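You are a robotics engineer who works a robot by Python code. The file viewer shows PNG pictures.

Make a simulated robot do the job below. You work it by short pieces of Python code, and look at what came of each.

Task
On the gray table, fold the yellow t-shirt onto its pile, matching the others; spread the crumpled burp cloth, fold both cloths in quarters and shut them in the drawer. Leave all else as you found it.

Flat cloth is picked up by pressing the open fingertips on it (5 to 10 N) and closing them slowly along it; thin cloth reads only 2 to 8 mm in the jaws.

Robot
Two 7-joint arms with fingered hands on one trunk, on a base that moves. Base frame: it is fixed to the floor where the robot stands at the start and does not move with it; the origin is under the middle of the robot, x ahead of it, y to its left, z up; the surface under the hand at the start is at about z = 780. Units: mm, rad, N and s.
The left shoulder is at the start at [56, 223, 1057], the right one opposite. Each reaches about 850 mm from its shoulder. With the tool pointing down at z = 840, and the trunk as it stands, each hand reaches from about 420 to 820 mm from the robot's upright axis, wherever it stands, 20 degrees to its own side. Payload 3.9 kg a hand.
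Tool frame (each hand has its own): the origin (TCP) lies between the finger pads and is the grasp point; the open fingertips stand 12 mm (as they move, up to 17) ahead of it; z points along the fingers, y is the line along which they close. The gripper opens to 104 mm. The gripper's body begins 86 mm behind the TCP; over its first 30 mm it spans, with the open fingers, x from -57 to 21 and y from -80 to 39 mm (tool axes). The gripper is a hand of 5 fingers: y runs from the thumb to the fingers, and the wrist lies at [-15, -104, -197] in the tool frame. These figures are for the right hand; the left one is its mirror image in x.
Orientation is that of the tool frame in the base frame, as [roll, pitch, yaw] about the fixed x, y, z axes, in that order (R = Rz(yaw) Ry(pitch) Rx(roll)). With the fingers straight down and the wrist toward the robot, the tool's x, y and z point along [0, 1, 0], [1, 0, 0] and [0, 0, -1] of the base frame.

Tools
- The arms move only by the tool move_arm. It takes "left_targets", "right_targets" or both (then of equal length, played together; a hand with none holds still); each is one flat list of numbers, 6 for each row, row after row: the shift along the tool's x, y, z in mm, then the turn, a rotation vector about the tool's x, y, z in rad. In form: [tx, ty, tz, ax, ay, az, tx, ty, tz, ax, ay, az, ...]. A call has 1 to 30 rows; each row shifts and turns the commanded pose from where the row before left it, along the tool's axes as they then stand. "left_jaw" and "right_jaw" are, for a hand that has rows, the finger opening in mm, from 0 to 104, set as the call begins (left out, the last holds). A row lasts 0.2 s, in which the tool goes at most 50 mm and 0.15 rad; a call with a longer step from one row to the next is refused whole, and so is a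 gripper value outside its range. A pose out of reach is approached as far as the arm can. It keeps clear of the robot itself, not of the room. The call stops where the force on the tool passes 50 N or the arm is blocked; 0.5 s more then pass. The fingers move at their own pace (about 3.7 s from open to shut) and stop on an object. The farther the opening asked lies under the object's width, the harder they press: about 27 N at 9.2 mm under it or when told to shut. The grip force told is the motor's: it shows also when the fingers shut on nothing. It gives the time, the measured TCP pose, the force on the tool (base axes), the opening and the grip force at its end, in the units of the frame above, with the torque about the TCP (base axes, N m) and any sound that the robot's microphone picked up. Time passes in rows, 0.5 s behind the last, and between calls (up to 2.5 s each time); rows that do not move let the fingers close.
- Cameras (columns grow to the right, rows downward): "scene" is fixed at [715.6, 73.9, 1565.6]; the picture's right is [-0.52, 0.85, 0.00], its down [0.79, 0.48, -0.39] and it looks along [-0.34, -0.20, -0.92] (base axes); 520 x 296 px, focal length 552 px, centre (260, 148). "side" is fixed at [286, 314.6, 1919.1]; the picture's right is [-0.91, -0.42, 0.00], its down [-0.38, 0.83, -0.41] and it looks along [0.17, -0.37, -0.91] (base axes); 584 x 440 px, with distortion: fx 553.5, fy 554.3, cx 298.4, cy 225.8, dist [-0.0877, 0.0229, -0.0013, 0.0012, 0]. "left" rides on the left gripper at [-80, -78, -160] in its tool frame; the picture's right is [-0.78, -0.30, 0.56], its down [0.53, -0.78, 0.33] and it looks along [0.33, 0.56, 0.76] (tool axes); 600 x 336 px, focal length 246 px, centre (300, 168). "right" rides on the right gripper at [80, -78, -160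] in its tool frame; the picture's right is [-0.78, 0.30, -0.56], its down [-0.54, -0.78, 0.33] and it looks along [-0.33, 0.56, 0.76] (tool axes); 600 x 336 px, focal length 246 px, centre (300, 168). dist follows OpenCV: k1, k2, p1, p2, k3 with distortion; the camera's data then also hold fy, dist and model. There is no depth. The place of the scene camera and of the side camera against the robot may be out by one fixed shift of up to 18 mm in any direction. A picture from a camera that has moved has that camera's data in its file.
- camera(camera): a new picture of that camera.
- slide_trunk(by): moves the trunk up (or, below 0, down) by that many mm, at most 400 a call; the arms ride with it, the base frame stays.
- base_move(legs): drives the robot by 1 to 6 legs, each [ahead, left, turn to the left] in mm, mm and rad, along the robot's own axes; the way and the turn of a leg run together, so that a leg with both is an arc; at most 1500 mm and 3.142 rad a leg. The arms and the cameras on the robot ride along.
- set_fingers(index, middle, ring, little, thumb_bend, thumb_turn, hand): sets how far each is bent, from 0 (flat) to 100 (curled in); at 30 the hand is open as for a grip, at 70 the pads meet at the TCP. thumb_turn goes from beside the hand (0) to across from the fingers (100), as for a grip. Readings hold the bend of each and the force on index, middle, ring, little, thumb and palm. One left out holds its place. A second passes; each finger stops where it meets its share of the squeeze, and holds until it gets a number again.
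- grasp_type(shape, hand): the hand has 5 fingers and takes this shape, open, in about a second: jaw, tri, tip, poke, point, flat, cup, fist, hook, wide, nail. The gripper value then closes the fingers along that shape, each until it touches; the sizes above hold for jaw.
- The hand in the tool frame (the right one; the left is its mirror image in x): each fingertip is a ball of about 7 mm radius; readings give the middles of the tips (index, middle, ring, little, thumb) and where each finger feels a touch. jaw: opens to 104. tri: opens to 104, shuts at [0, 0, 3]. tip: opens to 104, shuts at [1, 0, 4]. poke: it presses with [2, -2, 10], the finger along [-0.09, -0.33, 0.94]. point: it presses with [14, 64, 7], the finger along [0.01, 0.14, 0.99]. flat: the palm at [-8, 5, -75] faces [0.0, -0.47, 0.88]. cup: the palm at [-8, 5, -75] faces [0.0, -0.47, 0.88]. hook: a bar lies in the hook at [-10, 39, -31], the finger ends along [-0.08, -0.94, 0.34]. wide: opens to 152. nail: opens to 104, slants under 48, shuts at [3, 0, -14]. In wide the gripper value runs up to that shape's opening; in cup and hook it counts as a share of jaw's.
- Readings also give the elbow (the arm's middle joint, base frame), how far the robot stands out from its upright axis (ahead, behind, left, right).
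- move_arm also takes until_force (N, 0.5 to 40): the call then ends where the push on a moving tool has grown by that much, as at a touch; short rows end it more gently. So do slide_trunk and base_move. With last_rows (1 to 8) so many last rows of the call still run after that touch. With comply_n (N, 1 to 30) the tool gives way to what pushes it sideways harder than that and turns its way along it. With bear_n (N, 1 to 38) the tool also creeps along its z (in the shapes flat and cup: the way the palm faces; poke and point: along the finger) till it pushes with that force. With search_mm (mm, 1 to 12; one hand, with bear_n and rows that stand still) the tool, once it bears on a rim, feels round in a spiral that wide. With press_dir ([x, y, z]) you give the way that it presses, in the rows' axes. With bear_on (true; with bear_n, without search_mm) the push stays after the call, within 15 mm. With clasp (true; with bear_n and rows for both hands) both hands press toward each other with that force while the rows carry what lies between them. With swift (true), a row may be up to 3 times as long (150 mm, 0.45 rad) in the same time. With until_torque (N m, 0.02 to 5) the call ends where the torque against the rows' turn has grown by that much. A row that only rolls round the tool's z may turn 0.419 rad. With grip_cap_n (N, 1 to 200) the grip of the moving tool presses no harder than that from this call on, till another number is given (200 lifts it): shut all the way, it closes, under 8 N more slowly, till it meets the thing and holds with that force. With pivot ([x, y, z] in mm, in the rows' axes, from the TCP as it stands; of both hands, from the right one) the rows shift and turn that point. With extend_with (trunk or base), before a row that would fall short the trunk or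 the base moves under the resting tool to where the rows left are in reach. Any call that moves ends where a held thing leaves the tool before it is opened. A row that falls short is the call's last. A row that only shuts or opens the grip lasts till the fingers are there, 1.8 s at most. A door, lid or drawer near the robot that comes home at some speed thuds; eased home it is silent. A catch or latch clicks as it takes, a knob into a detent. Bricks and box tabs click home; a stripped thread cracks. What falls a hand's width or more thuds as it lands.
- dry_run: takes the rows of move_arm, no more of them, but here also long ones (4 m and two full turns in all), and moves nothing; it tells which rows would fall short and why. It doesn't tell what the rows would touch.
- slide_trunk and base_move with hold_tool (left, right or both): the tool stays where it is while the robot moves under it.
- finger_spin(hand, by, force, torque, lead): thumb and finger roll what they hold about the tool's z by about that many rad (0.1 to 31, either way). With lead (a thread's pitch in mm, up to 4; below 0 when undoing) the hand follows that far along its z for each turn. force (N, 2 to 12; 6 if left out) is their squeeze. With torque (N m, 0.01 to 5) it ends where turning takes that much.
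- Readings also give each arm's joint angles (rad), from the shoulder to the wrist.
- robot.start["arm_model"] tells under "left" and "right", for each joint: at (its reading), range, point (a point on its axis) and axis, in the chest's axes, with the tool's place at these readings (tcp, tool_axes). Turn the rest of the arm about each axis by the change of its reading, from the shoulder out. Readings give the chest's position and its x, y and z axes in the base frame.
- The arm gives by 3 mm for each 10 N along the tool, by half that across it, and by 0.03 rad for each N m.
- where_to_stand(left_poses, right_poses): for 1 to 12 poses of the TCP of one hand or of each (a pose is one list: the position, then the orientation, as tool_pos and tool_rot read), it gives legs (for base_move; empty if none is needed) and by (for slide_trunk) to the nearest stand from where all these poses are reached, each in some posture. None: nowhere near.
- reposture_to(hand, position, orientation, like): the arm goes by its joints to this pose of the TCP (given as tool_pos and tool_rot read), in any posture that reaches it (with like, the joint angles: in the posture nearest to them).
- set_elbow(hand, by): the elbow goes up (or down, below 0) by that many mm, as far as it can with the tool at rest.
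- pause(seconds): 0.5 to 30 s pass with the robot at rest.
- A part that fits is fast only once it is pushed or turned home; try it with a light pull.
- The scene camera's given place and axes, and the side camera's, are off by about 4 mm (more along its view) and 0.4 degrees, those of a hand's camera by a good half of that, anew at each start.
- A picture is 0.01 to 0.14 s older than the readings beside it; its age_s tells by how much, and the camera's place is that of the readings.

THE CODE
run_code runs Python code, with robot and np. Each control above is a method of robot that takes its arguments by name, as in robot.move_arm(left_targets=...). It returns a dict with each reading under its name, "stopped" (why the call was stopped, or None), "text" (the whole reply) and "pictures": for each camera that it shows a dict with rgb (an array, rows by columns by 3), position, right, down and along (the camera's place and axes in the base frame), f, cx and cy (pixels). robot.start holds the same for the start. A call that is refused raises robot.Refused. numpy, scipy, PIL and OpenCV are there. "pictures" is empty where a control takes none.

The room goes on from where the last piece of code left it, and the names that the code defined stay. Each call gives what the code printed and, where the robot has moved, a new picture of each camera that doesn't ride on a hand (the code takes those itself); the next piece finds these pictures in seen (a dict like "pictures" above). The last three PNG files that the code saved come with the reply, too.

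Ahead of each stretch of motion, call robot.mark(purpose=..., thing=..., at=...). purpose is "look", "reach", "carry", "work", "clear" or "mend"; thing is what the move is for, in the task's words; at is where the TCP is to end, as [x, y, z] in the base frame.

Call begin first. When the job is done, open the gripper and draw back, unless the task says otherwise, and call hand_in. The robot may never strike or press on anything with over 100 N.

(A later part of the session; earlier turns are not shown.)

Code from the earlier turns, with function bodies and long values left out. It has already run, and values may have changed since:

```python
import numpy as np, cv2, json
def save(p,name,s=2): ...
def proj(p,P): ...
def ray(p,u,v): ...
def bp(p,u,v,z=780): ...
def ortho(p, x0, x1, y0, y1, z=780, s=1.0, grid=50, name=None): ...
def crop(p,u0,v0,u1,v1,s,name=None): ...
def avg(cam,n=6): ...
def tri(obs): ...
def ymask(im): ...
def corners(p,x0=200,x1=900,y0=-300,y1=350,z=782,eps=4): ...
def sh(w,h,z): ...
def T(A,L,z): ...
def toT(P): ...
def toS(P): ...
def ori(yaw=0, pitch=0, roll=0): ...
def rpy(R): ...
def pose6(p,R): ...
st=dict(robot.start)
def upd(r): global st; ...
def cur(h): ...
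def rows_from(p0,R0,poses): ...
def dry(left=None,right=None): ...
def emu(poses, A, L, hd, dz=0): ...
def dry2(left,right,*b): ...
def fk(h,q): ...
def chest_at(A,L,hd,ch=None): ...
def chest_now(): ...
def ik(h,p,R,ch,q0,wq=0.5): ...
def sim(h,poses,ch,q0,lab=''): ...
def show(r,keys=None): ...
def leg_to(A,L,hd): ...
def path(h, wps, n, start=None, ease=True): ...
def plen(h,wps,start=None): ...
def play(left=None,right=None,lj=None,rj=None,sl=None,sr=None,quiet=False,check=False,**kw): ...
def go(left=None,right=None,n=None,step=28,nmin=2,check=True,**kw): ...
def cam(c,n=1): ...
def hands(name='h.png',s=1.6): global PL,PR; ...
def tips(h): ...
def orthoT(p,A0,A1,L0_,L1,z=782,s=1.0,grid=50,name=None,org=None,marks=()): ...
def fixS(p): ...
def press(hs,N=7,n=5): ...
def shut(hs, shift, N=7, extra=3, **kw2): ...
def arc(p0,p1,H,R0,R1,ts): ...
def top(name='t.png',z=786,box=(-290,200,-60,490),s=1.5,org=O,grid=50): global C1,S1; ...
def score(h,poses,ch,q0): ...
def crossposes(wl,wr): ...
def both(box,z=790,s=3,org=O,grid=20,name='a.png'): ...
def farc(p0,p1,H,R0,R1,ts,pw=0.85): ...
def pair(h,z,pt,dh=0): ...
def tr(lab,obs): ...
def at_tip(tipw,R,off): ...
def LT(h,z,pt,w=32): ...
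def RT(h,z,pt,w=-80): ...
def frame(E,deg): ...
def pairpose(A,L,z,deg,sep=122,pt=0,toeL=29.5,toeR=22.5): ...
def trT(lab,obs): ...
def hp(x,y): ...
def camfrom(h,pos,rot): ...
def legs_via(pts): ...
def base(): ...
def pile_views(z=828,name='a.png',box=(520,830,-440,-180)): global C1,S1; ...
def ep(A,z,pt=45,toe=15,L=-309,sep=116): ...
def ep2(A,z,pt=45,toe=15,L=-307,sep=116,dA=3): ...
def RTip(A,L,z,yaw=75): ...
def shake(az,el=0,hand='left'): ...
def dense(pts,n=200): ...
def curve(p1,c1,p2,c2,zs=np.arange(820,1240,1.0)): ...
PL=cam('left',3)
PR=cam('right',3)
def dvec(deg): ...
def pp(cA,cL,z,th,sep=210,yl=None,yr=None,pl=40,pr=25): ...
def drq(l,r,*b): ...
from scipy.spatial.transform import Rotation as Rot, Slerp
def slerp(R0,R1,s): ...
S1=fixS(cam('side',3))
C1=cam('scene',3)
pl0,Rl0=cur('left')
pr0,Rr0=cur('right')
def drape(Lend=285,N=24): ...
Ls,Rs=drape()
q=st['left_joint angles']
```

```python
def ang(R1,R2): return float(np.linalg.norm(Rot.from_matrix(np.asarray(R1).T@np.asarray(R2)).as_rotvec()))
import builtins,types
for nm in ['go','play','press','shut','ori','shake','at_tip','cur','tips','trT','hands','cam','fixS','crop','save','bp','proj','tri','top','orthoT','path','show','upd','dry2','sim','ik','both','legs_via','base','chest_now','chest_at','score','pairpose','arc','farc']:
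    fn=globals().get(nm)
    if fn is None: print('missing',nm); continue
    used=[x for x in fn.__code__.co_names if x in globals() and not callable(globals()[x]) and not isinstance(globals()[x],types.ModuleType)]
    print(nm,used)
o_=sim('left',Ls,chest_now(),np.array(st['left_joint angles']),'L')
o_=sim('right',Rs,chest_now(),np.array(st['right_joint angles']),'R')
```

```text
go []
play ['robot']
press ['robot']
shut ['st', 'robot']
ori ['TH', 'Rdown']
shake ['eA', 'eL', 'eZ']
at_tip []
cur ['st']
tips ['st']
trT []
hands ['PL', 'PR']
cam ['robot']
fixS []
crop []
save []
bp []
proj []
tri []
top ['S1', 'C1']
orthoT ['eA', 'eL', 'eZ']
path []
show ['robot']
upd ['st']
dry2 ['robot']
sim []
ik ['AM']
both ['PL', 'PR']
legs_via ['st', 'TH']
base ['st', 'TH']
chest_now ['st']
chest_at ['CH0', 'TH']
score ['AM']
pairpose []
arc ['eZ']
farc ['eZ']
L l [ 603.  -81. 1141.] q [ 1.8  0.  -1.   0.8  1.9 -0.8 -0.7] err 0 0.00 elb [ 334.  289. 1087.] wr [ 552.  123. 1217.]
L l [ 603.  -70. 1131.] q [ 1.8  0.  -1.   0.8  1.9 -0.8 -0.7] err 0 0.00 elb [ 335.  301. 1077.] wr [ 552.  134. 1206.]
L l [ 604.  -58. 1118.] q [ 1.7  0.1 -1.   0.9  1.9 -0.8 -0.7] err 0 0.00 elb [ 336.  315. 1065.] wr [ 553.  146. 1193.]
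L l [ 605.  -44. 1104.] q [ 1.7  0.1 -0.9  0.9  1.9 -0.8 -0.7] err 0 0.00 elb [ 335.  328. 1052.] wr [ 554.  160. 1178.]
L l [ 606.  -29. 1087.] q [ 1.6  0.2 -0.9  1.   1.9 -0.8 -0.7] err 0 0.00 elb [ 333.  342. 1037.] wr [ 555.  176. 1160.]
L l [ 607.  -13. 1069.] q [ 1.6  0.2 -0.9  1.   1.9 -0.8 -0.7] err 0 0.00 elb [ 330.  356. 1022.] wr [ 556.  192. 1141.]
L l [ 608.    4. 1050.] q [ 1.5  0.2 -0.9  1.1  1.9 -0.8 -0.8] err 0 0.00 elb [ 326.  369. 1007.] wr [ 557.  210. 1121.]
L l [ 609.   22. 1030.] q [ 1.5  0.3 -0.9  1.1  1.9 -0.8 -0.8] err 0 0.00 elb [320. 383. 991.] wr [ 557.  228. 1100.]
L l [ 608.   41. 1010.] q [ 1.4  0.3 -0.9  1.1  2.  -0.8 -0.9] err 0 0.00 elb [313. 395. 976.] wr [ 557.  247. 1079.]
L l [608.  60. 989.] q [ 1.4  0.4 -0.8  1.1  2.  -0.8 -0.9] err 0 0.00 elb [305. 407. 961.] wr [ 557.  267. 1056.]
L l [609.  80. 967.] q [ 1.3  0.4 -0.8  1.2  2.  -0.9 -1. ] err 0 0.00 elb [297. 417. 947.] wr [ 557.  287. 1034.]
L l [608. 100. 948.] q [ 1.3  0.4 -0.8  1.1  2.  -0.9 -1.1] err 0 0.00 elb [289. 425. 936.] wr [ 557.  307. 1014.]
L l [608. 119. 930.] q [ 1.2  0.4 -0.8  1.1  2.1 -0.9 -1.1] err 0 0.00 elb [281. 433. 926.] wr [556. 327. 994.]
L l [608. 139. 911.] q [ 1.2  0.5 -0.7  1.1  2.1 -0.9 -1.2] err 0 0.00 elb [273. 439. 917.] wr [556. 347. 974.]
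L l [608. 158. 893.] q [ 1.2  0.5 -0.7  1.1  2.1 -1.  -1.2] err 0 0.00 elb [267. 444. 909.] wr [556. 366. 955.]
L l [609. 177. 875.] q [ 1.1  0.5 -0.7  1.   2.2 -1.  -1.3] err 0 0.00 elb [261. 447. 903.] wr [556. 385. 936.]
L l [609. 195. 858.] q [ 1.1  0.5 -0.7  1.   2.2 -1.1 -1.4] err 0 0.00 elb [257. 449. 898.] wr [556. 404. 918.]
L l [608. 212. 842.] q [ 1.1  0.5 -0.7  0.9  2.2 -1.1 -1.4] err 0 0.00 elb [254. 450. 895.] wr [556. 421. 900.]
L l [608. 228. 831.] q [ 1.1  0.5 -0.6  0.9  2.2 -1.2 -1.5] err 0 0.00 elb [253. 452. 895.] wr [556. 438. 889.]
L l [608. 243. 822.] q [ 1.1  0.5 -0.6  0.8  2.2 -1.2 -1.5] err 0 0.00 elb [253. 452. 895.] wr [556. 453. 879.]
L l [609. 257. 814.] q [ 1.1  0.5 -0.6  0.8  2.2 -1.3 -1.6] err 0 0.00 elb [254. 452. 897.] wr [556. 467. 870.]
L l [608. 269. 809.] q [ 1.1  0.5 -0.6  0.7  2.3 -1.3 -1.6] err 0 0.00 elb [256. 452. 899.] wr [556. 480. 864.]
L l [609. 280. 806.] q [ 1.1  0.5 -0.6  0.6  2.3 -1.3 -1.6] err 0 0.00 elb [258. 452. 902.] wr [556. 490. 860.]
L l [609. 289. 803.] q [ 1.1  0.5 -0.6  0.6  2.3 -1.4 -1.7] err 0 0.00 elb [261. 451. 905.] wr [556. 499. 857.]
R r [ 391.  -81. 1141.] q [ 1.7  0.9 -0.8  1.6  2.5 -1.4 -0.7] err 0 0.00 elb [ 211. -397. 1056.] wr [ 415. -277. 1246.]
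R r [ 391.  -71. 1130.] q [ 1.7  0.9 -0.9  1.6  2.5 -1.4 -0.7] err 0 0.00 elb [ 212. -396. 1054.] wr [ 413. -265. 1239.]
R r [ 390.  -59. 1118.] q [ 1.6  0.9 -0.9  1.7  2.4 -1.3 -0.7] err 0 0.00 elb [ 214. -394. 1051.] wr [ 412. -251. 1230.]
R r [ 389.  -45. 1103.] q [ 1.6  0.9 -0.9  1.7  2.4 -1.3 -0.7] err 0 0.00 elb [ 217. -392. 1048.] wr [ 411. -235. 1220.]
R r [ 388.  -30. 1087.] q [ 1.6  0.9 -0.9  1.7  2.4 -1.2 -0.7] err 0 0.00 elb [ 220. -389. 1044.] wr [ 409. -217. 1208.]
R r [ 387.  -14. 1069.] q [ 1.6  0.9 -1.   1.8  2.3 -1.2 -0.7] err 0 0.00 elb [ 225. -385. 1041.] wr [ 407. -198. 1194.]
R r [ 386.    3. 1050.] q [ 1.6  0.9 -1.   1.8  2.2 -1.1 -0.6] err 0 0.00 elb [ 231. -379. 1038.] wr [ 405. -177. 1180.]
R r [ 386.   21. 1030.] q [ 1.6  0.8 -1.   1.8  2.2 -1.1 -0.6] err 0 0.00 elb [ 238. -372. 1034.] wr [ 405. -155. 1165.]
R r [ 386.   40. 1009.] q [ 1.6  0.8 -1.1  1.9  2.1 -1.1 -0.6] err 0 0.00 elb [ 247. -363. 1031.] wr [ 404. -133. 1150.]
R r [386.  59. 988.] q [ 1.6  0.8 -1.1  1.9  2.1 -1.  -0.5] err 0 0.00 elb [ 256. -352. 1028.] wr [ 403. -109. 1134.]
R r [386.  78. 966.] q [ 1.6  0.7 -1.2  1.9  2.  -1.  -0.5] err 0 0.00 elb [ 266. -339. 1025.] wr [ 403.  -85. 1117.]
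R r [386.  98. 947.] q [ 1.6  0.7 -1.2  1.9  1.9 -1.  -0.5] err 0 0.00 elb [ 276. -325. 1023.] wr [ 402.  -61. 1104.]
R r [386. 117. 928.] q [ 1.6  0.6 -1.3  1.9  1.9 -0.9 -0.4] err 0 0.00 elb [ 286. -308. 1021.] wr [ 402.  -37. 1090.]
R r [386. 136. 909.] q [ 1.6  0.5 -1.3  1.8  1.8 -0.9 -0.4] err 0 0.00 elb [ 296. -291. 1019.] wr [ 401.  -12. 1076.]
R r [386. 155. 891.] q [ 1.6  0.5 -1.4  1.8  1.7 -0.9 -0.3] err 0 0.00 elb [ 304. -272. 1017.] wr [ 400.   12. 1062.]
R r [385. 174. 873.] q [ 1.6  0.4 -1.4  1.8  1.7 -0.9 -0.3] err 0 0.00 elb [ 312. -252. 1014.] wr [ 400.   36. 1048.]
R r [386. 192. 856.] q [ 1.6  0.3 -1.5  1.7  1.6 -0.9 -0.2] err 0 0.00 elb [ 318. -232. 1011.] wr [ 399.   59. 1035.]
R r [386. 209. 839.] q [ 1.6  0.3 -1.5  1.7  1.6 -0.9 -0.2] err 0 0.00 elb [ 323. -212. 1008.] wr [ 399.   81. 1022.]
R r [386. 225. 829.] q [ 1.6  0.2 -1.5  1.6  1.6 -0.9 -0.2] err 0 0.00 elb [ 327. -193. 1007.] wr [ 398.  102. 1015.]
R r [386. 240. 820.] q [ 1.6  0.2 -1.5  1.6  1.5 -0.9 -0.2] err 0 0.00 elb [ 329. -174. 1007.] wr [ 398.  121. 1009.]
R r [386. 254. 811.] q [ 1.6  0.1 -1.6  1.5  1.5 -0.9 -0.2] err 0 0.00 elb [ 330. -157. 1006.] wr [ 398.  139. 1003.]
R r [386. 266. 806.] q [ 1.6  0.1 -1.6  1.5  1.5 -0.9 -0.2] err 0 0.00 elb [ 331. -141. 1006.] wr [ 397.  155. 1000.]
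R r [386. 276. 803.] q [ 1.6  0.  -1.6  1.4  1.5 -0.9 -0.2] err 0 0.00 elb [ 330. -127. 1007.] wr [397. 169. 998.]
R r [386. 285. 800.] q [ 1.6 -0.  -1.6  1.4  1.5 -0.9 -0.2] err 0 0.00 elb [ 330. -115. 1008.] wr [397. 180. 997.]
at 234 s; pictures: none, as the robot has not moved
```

```python
def drape(Lend=272,N=22):
    Ls=[];Rs=[]
    for i in range(1,N+1):
        s=i/N; s=s*s*(3-2*s)*0.5+0.5*s
        L=-90+(Lend+90)*s
        z=np.interp(s,[0,0.1,0.45,0.8,0.93,1],[1150,1112,960,832,806,799])
        sep=210+13*min(1,s*4)
        cA=497
        Ls.append((T(cA+sep/2,L+4*s,z+4*s),slerp(Rl0,ori(-70,46),s)))
        Rs.append((T(cA-sep/2,L,z),slerp(Rr0,ori(88,0),s)))
    return Ls,Rs
Ls,Rs=drape()
robot.mark(purpose='work',thing='spread the crumpled burp cloth',at=list(map(float,Ls[-1][0])))
r=play(left=Ls,right=Rs,check=True)
hands('h.png')
top('t.png',z=784,box=(300,720,-160,360),s=1.6,org=np.zeros(3))
```

```text
t 239.7 stopped: None
  left T [610.5 277.1 804.1] S [ 82.  371.4] rot [2.342, -0.006, 0.162] F [0.0, -0.2, -0.5] w 0.0 gf 26.9 ff [0.0, 0.1, 0.0, 0.0, 0.0, 0.0] elb [248. 463. 896.]
  right T [386.7 272.5 799.5] S [-141.8  366.8] rot [3.14, 0.002, 2.916] F [0.0, 0.0, -0.2] w 0.0 gf 27.1 ff [0.0, 0.0, 0.0, 0.0, 0.1, 0.0] elb [ 330. -130. 1006.]
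   left joints allow a turn about the tool's z of [0.349, -0.873]
   right joints allow a turn about the tool's z of [1.92, -1.047]
at 240 s; pictures: scene, side, h.png, t.png
```

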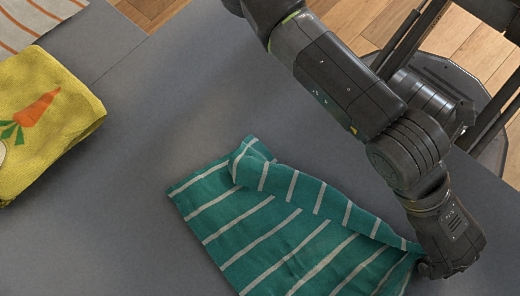

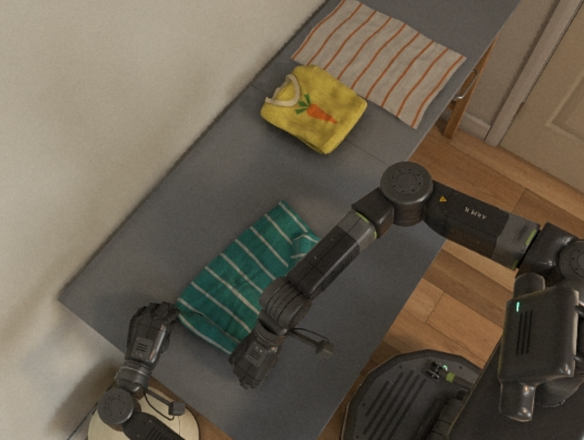

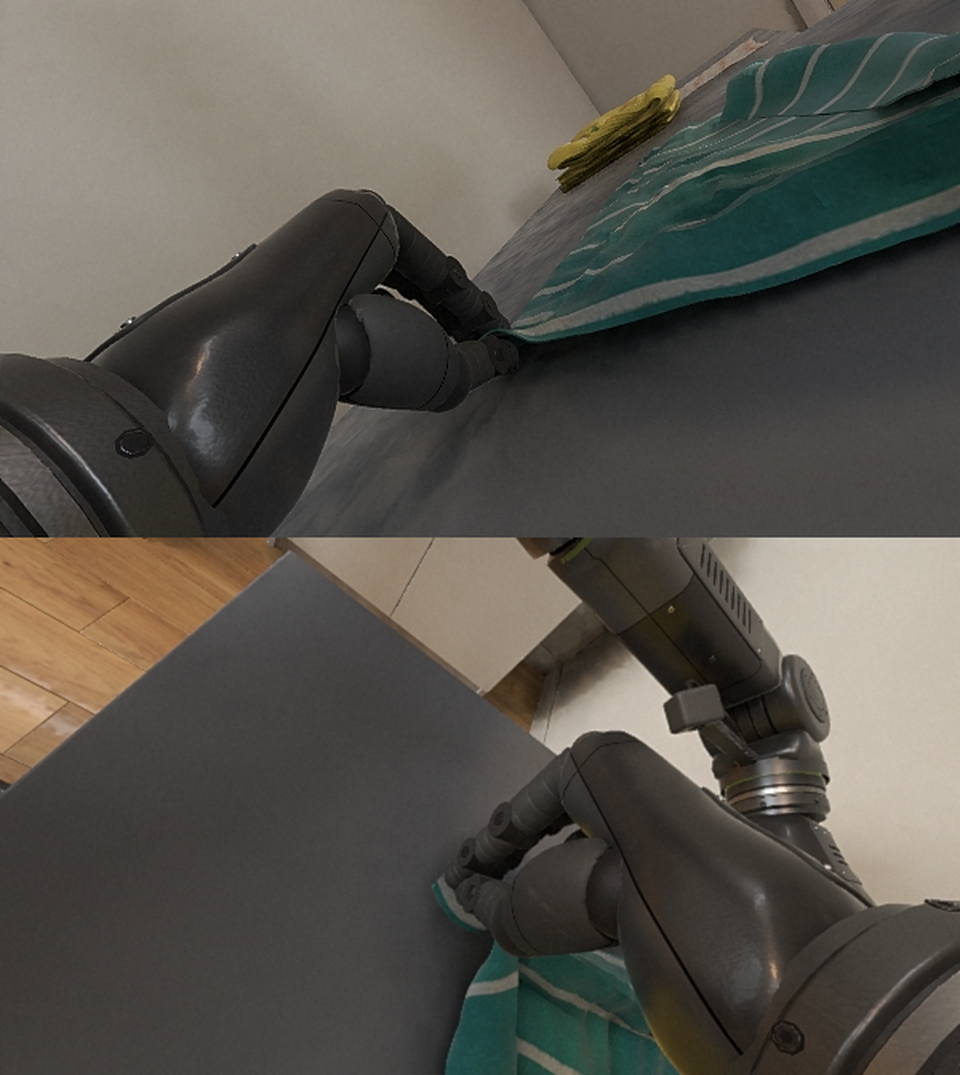

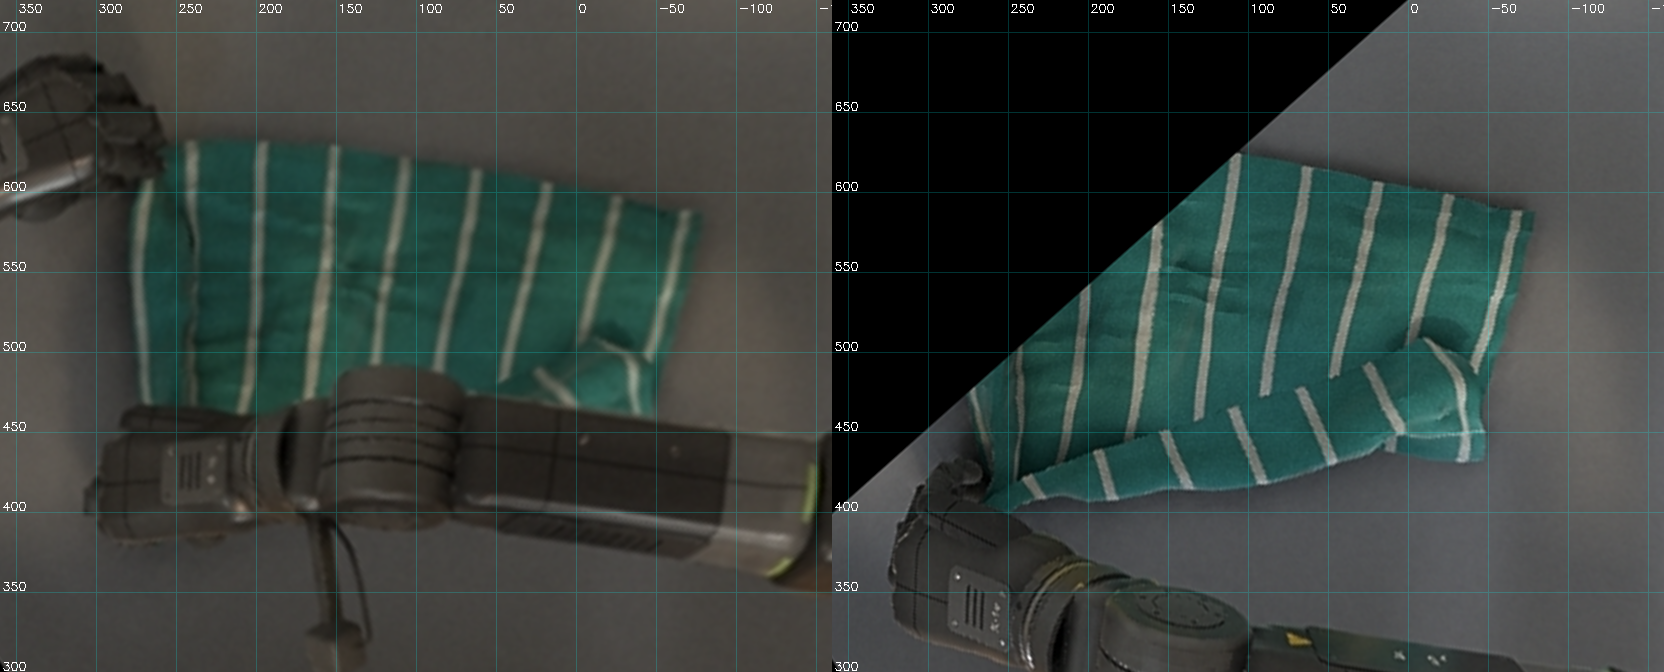

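```python
C1=cam('scene',3); S1=fixS(cam('side',3))
crop(C1,200,110,460,296,5,'a.png'); crop(PL,420,0,600,130,6,'b.png'); crop(PR,240,190,440,336,6,'c.png')
```

```text
at 240 s; pictures: a.png, b.png, c.png
```

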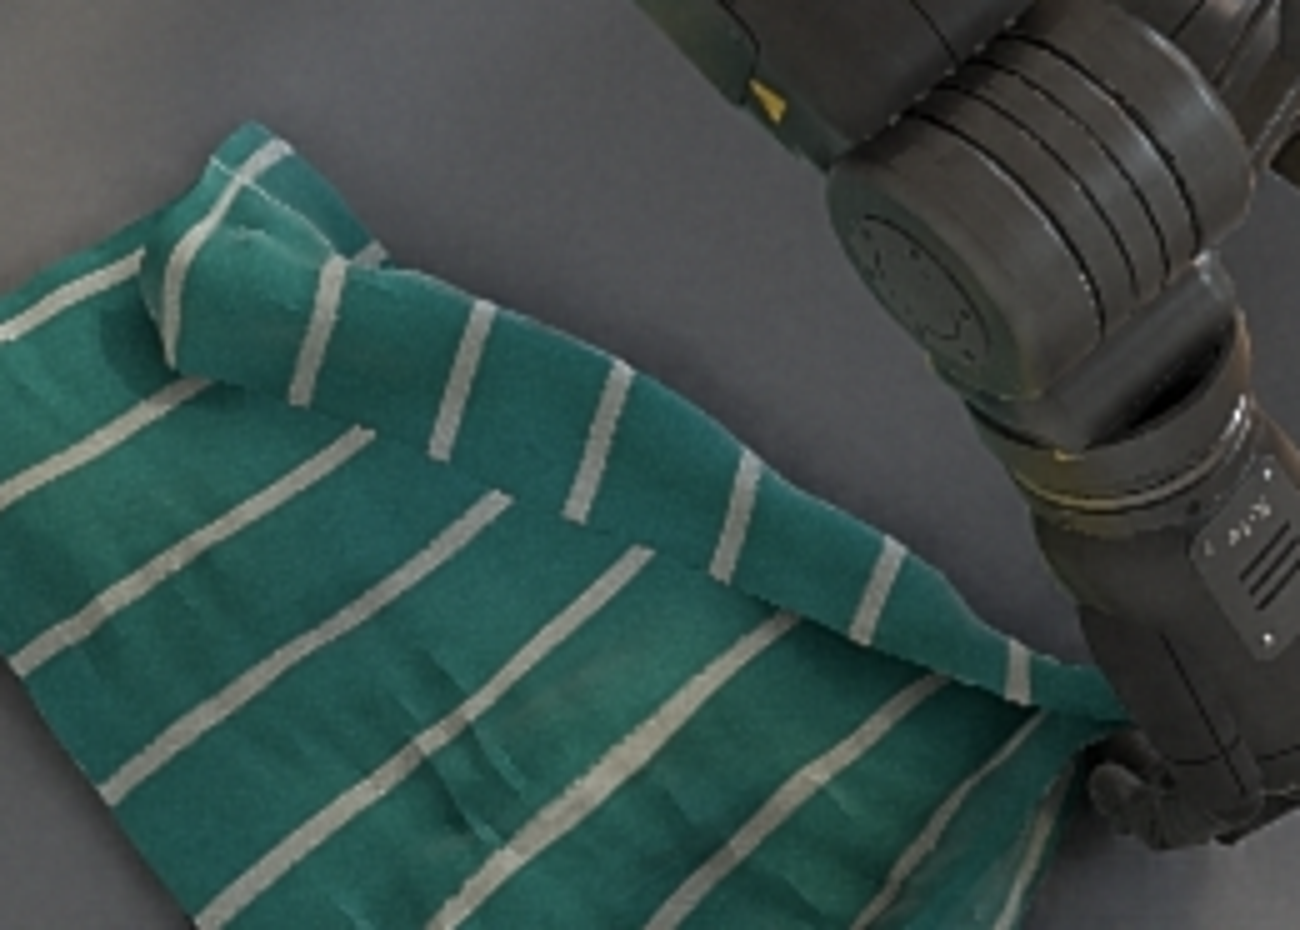

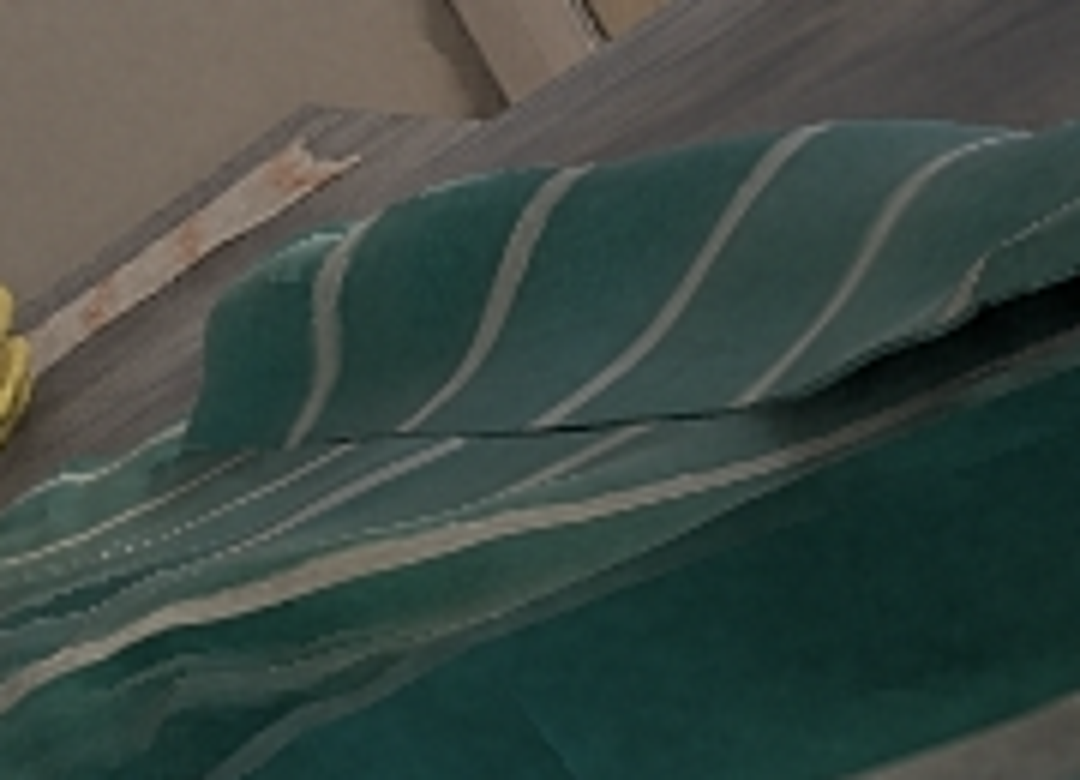

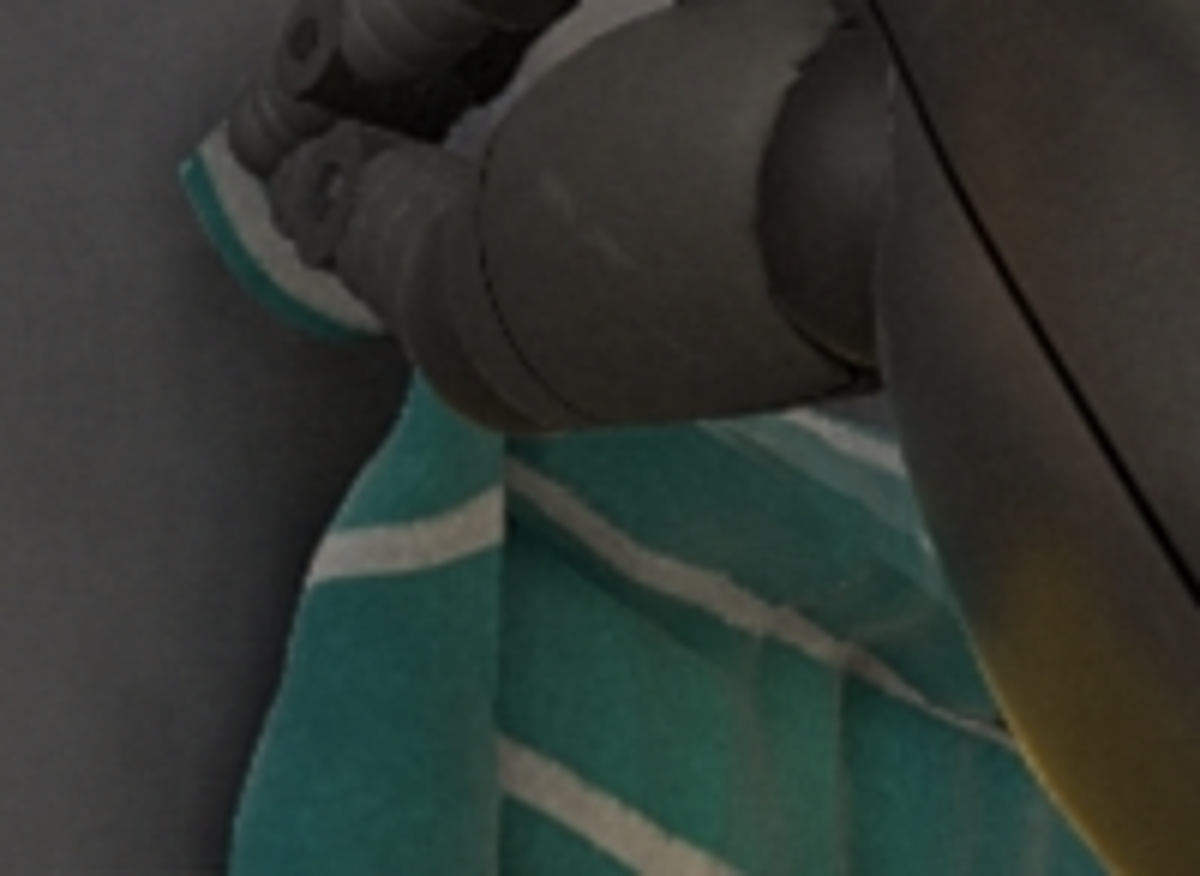

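```python
print(toT(cur('right')[0]),toT(cur('left')[0]))
Pe=T(452,222,832)
robot.mark(purpose='work',thing='spread the crumpled burp cloth',at=list(map(float,Pe)))
p_,R_=cur('right')
Rs=[(p_,R_)]*3+[(T(387,274,806),R_),(T(389,274,820),R_),(T(398,268,836),R_),(T(416,254,843),R_),(T(436,237,840),R_),(Pe,R_)]
r=play(right=Rs,rj=26,check=True)
hands('h.png')
top('t.png',z=784,box=(300,720,-160,360),s=1.6,org=np.zeros(3))
```

```text
[386.7 272.5 799.5] [610.5 277.1 804.1]
t 242.6 stopped: None
  left T [610.2 277.  804.2] S [ 81.7 371.3] rot [2.342, -0.006, 0.162] F [0.1, -0.1, -0.5] w 0.0 gf 27.2 ff [0.0, 0.1, 0.0, 0.0, 0.0, 0.0] elb [248. 463. 896.]
  right T [452.7 222.1 831.8] S [-75.8 316.4] rot [3.14, 0.002, 2.916] F [0.0, 0.3, -0.2] w 26.0 gf 0.1 ff [0.0, 0.0, 0.1, 0.0, 0.0, 0.0] elb [ 330. -158. 1017.]
   right joints allow a turn about the tool's z of [2.443, -1.047]
at 243 s; pictures: scene, side, h.png, t.png
```

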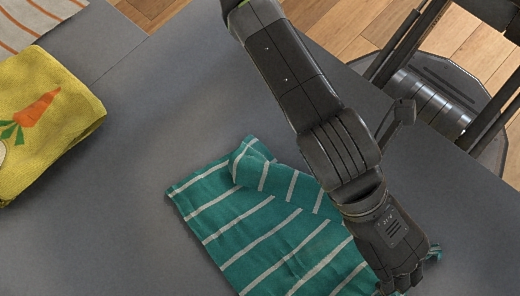

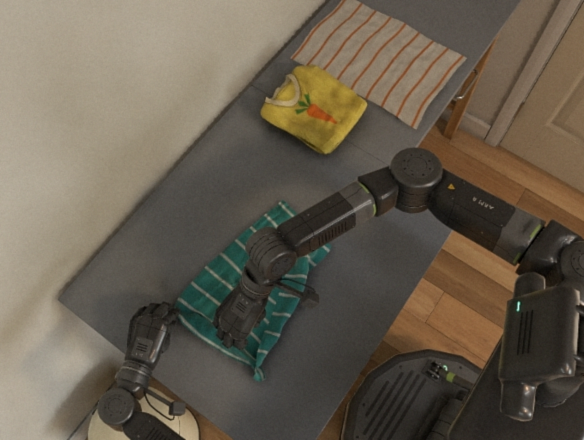

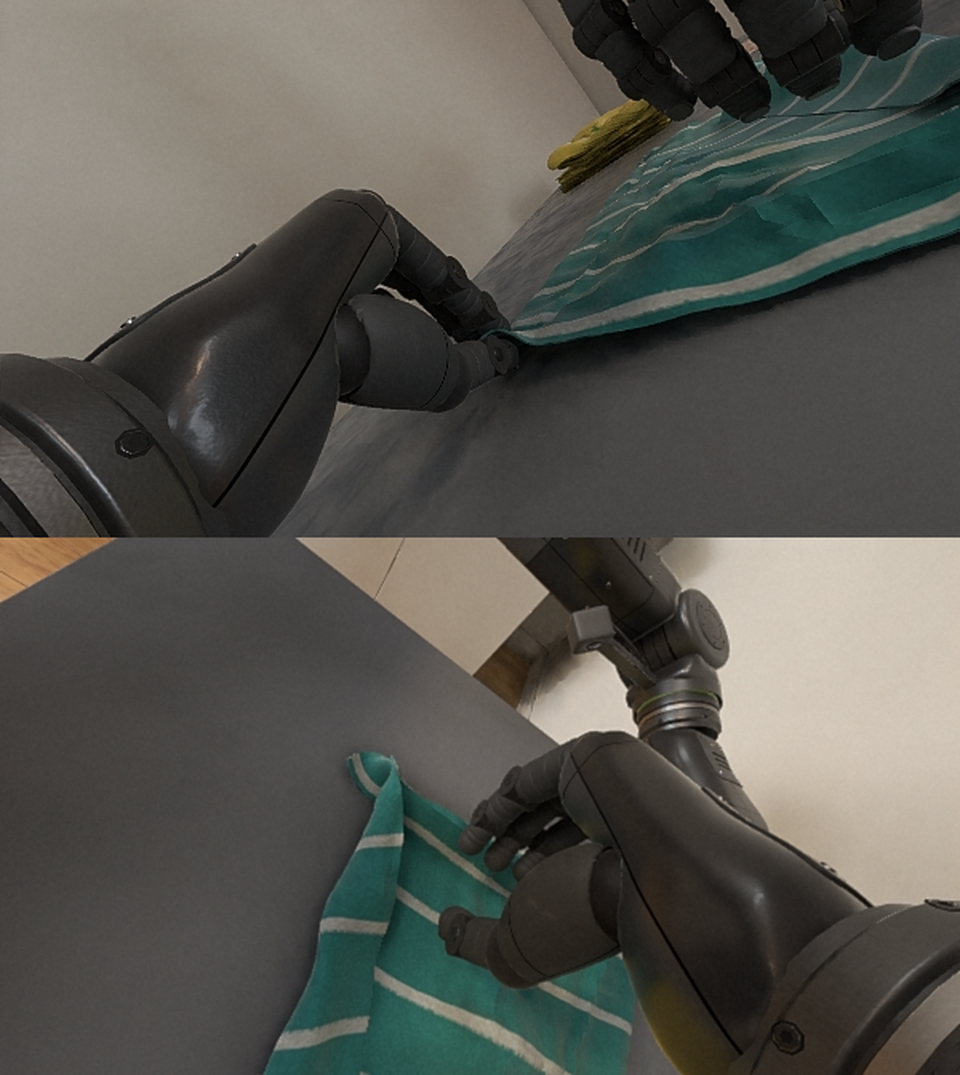

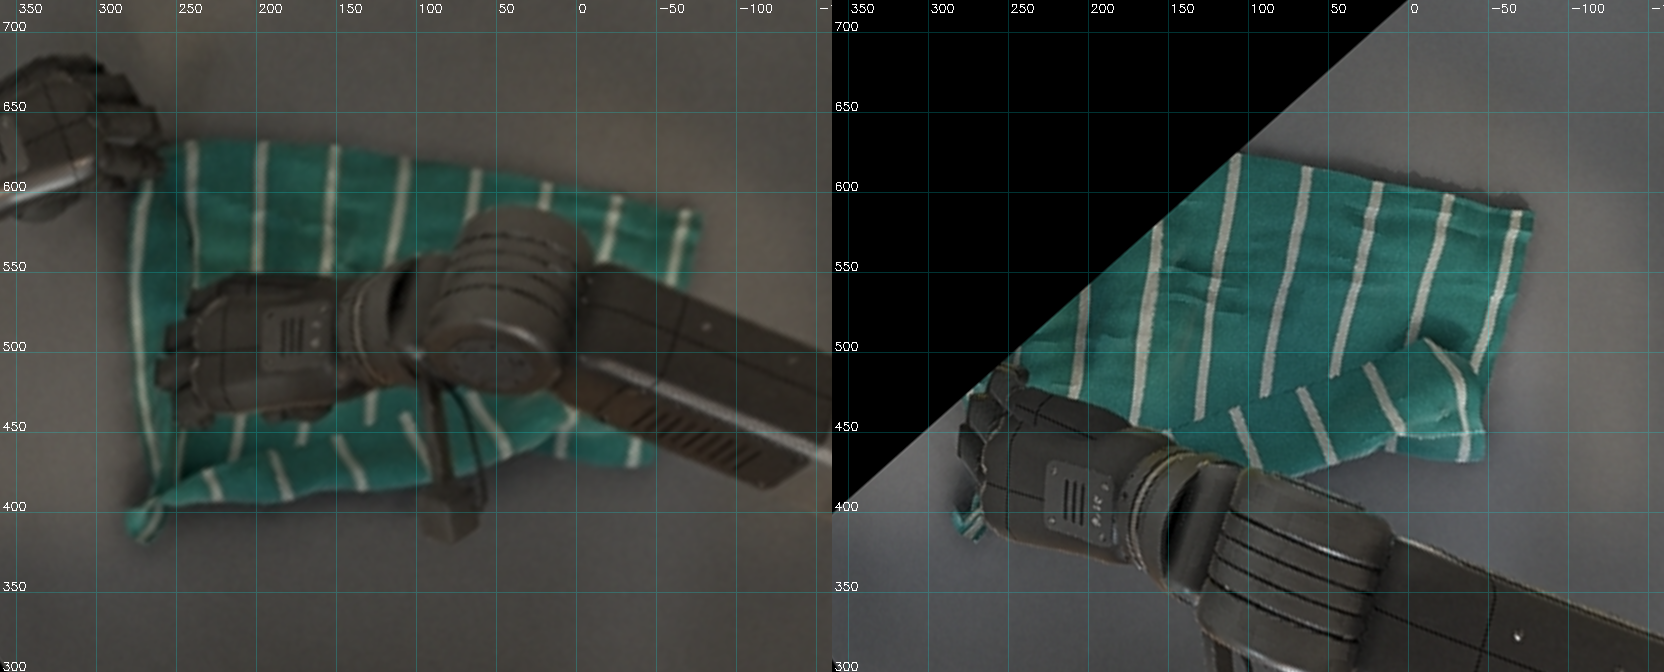

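```python
crop(PR,190,115,310,235,8,'a.png'); crop(S1,235,340,290,395,16,'b.png'); crop(C1,415,225,465,275,16,'c.png')
def hpR(x,y): return x/1.6,(y-537.6)/1.6
for lab,a_,b_ in [('s2',(402,838),(424,233)),('s3',(387,927),(438,191)),('s4',(368,1023),(448,152))]:
    uv=np.array(proj(S1,T(b_[0],b_[1],784))).ravel()
    trT(lab,[(PR,*hpR(*a_)),(S1,uv[0],uv[1])])
```

```text
s2 [419.9 235.7 805.1] [[0.4, 0.2], [0.1, 0.2]]
s3 [434.6 193.3 795.6] [[1.2, 1.0], [0.3, 0.5]]
s4 [447.8 152.2 782.1] [[0.5, 0.9], [0.1, 0.4]]
at 243 s; pictures: a.png, b.png, c.png
```

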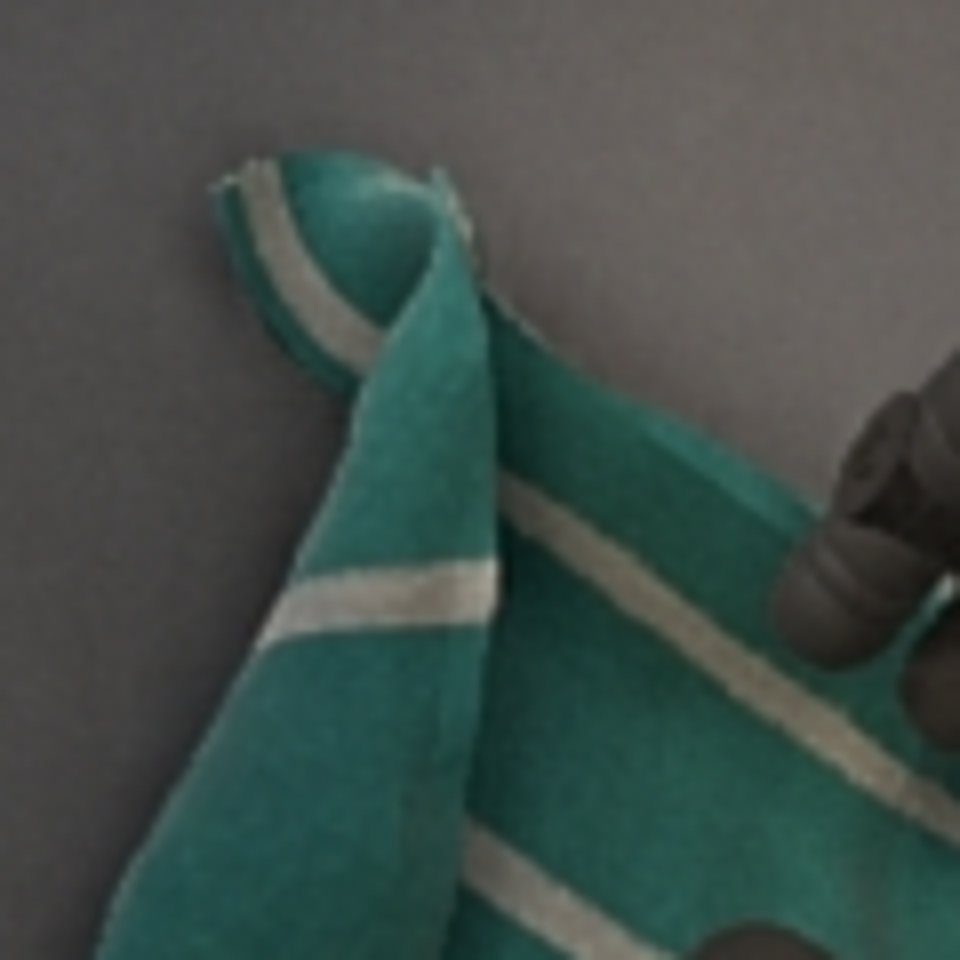

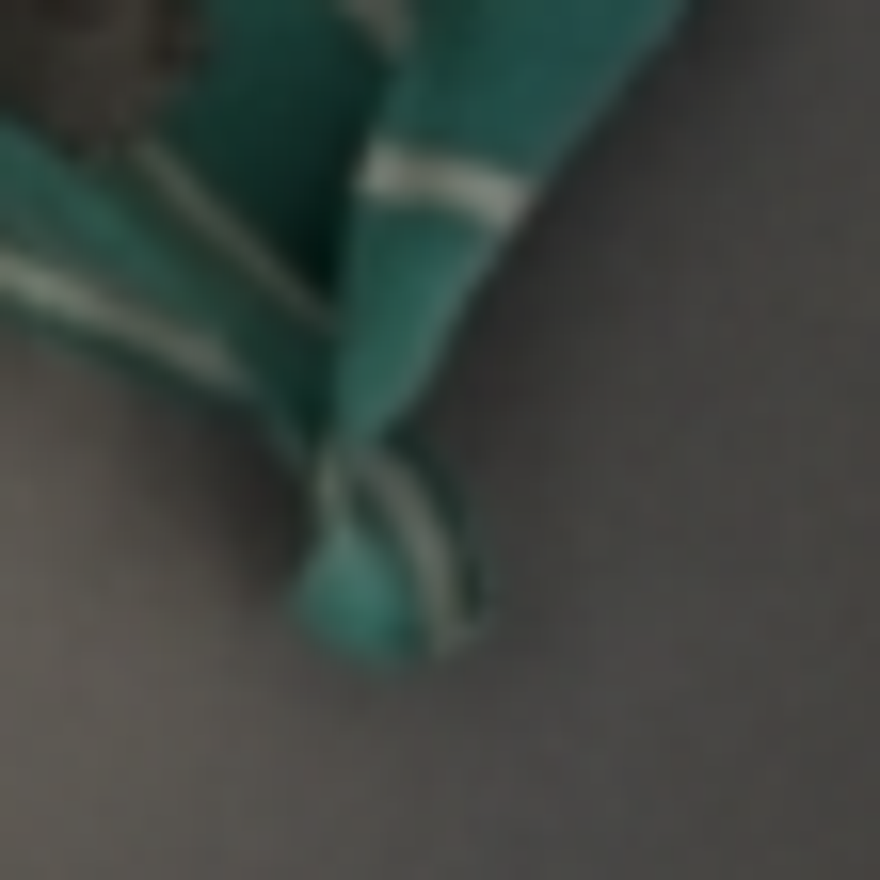

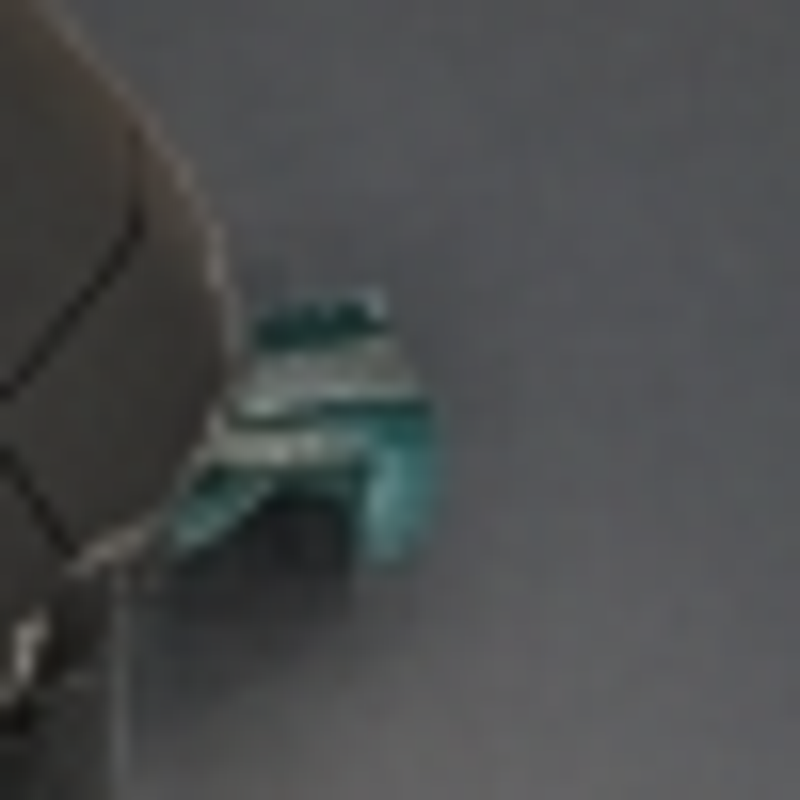

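```python
R_=cur('right')[1]
W=[(450,221,803),(428,214,798),(411,195,798),(407,145,798),(410,85,798),(413,35,798),(404,0,799),(385,-18,808),(372,-22,835)]
robot.mark(purpose='work',thing='spread the crumpled burp cloth',at=list(map(float,T(*W[-1]))))
wp=[(T(*w),slerp(R_,ori(70,0),i/(len(W)-1))) for i,w in enumerate(W)]
r=go(right=wp,n=26)
hands('h.png')
top('t.png',z=784,box=(280,700,-160,360),s=1.6,org=np.zeros(3))
```

```text
t 248.3 stopped: None
  left T [610.  276.4 804.5] S [ 81.5 370.7] rot [2.344, -0.007, 0.163] F [0.1, -0.2, -0.7] w 0.0 gf 27.2 ff [0.0, 0.1, 0.0, 0.0, 0.0, 0.0] elb [248. 462. 897.]
  right T [372.8 -22.8 836.2] S [-155.7   71.4] rot [3.142, 0.0, 2.613] F [-0.3, 0.0, 0.0] w 25.5 gf 0.0 ff [0.0, 0.1, 0.1, 0.1, 0.0, 0.1] elb [ 209. -394. 1034.]
   right joints allow a turn about the tool's z of [2.618, -3.142]
at 248 s; pictures: scene, side, h.png, t.png
```

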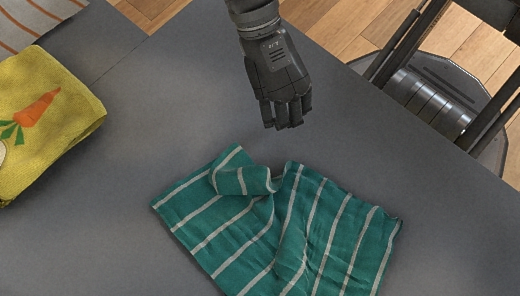

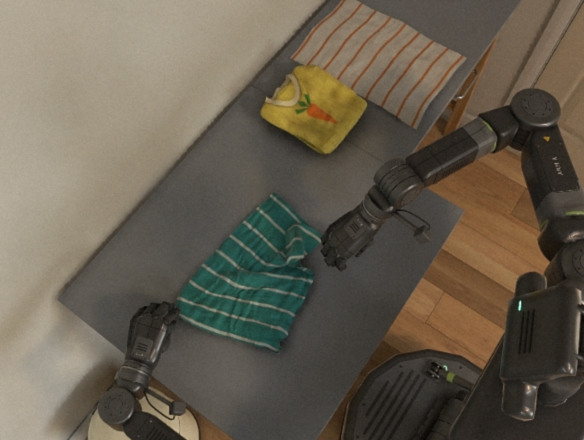

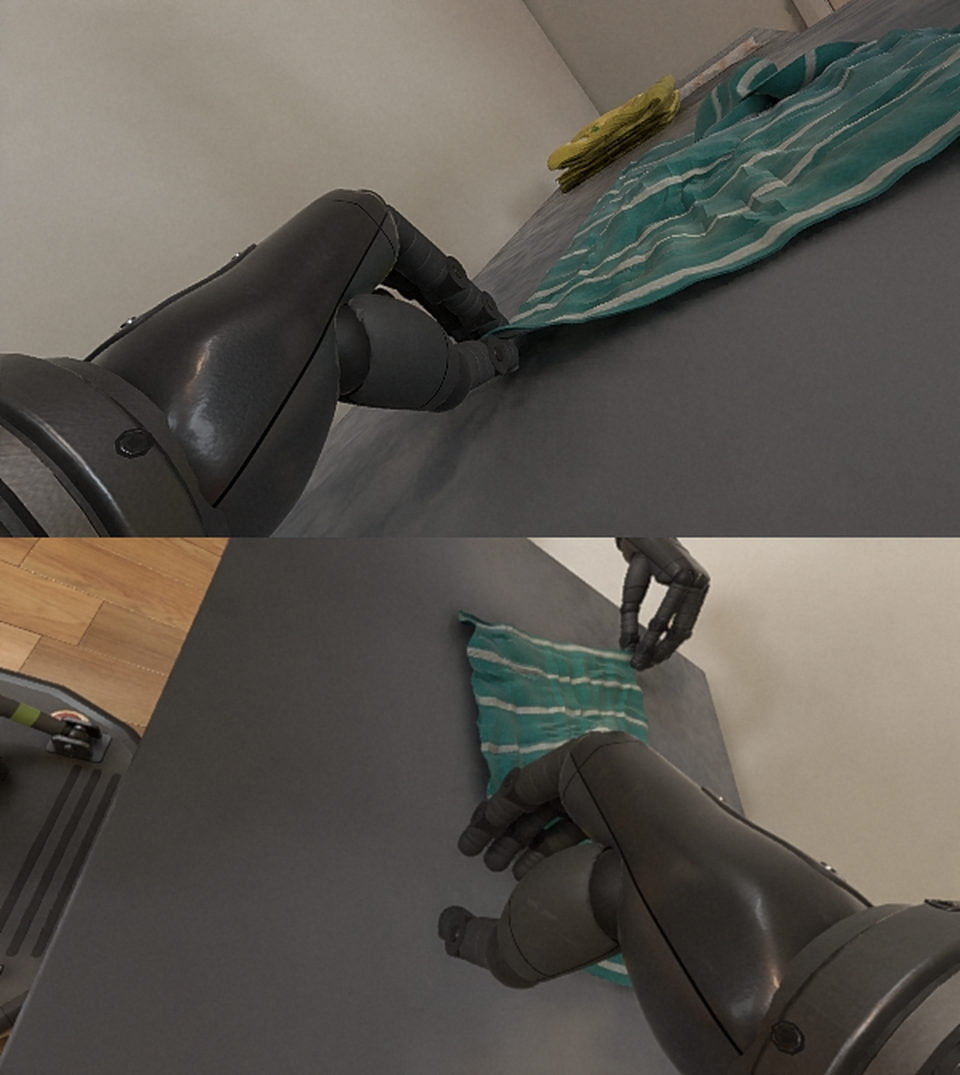

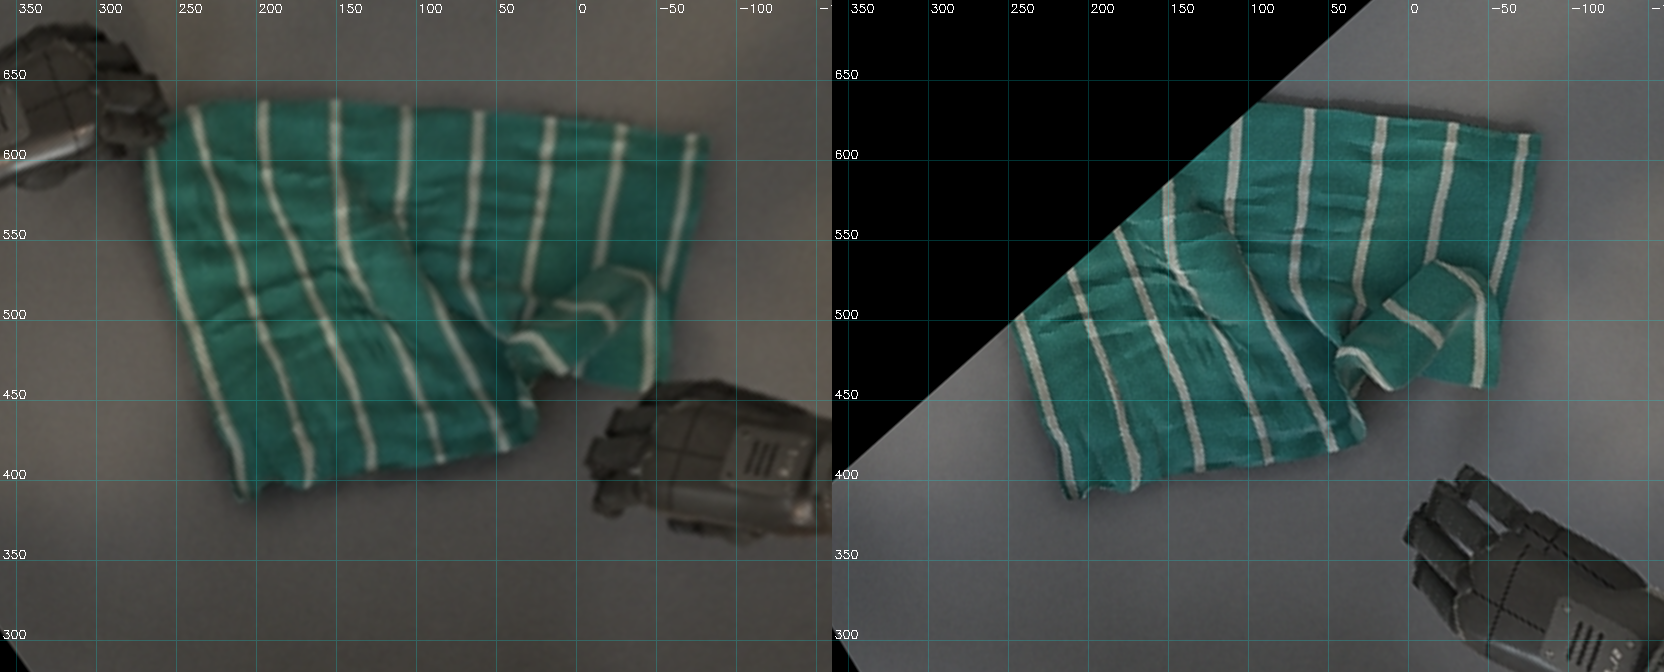

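```python
C1=cam('scene',4); S1=fixS(cam('side',4))
crop(C1,190,130,320,230,8,'a.png'); crop(S1,260,200,340,280,12,'b.png'); crop(PL,420,10,560,100,8,'c.png')
```

```text
at 248 s; pictures: a.png, b.png, c.png
```

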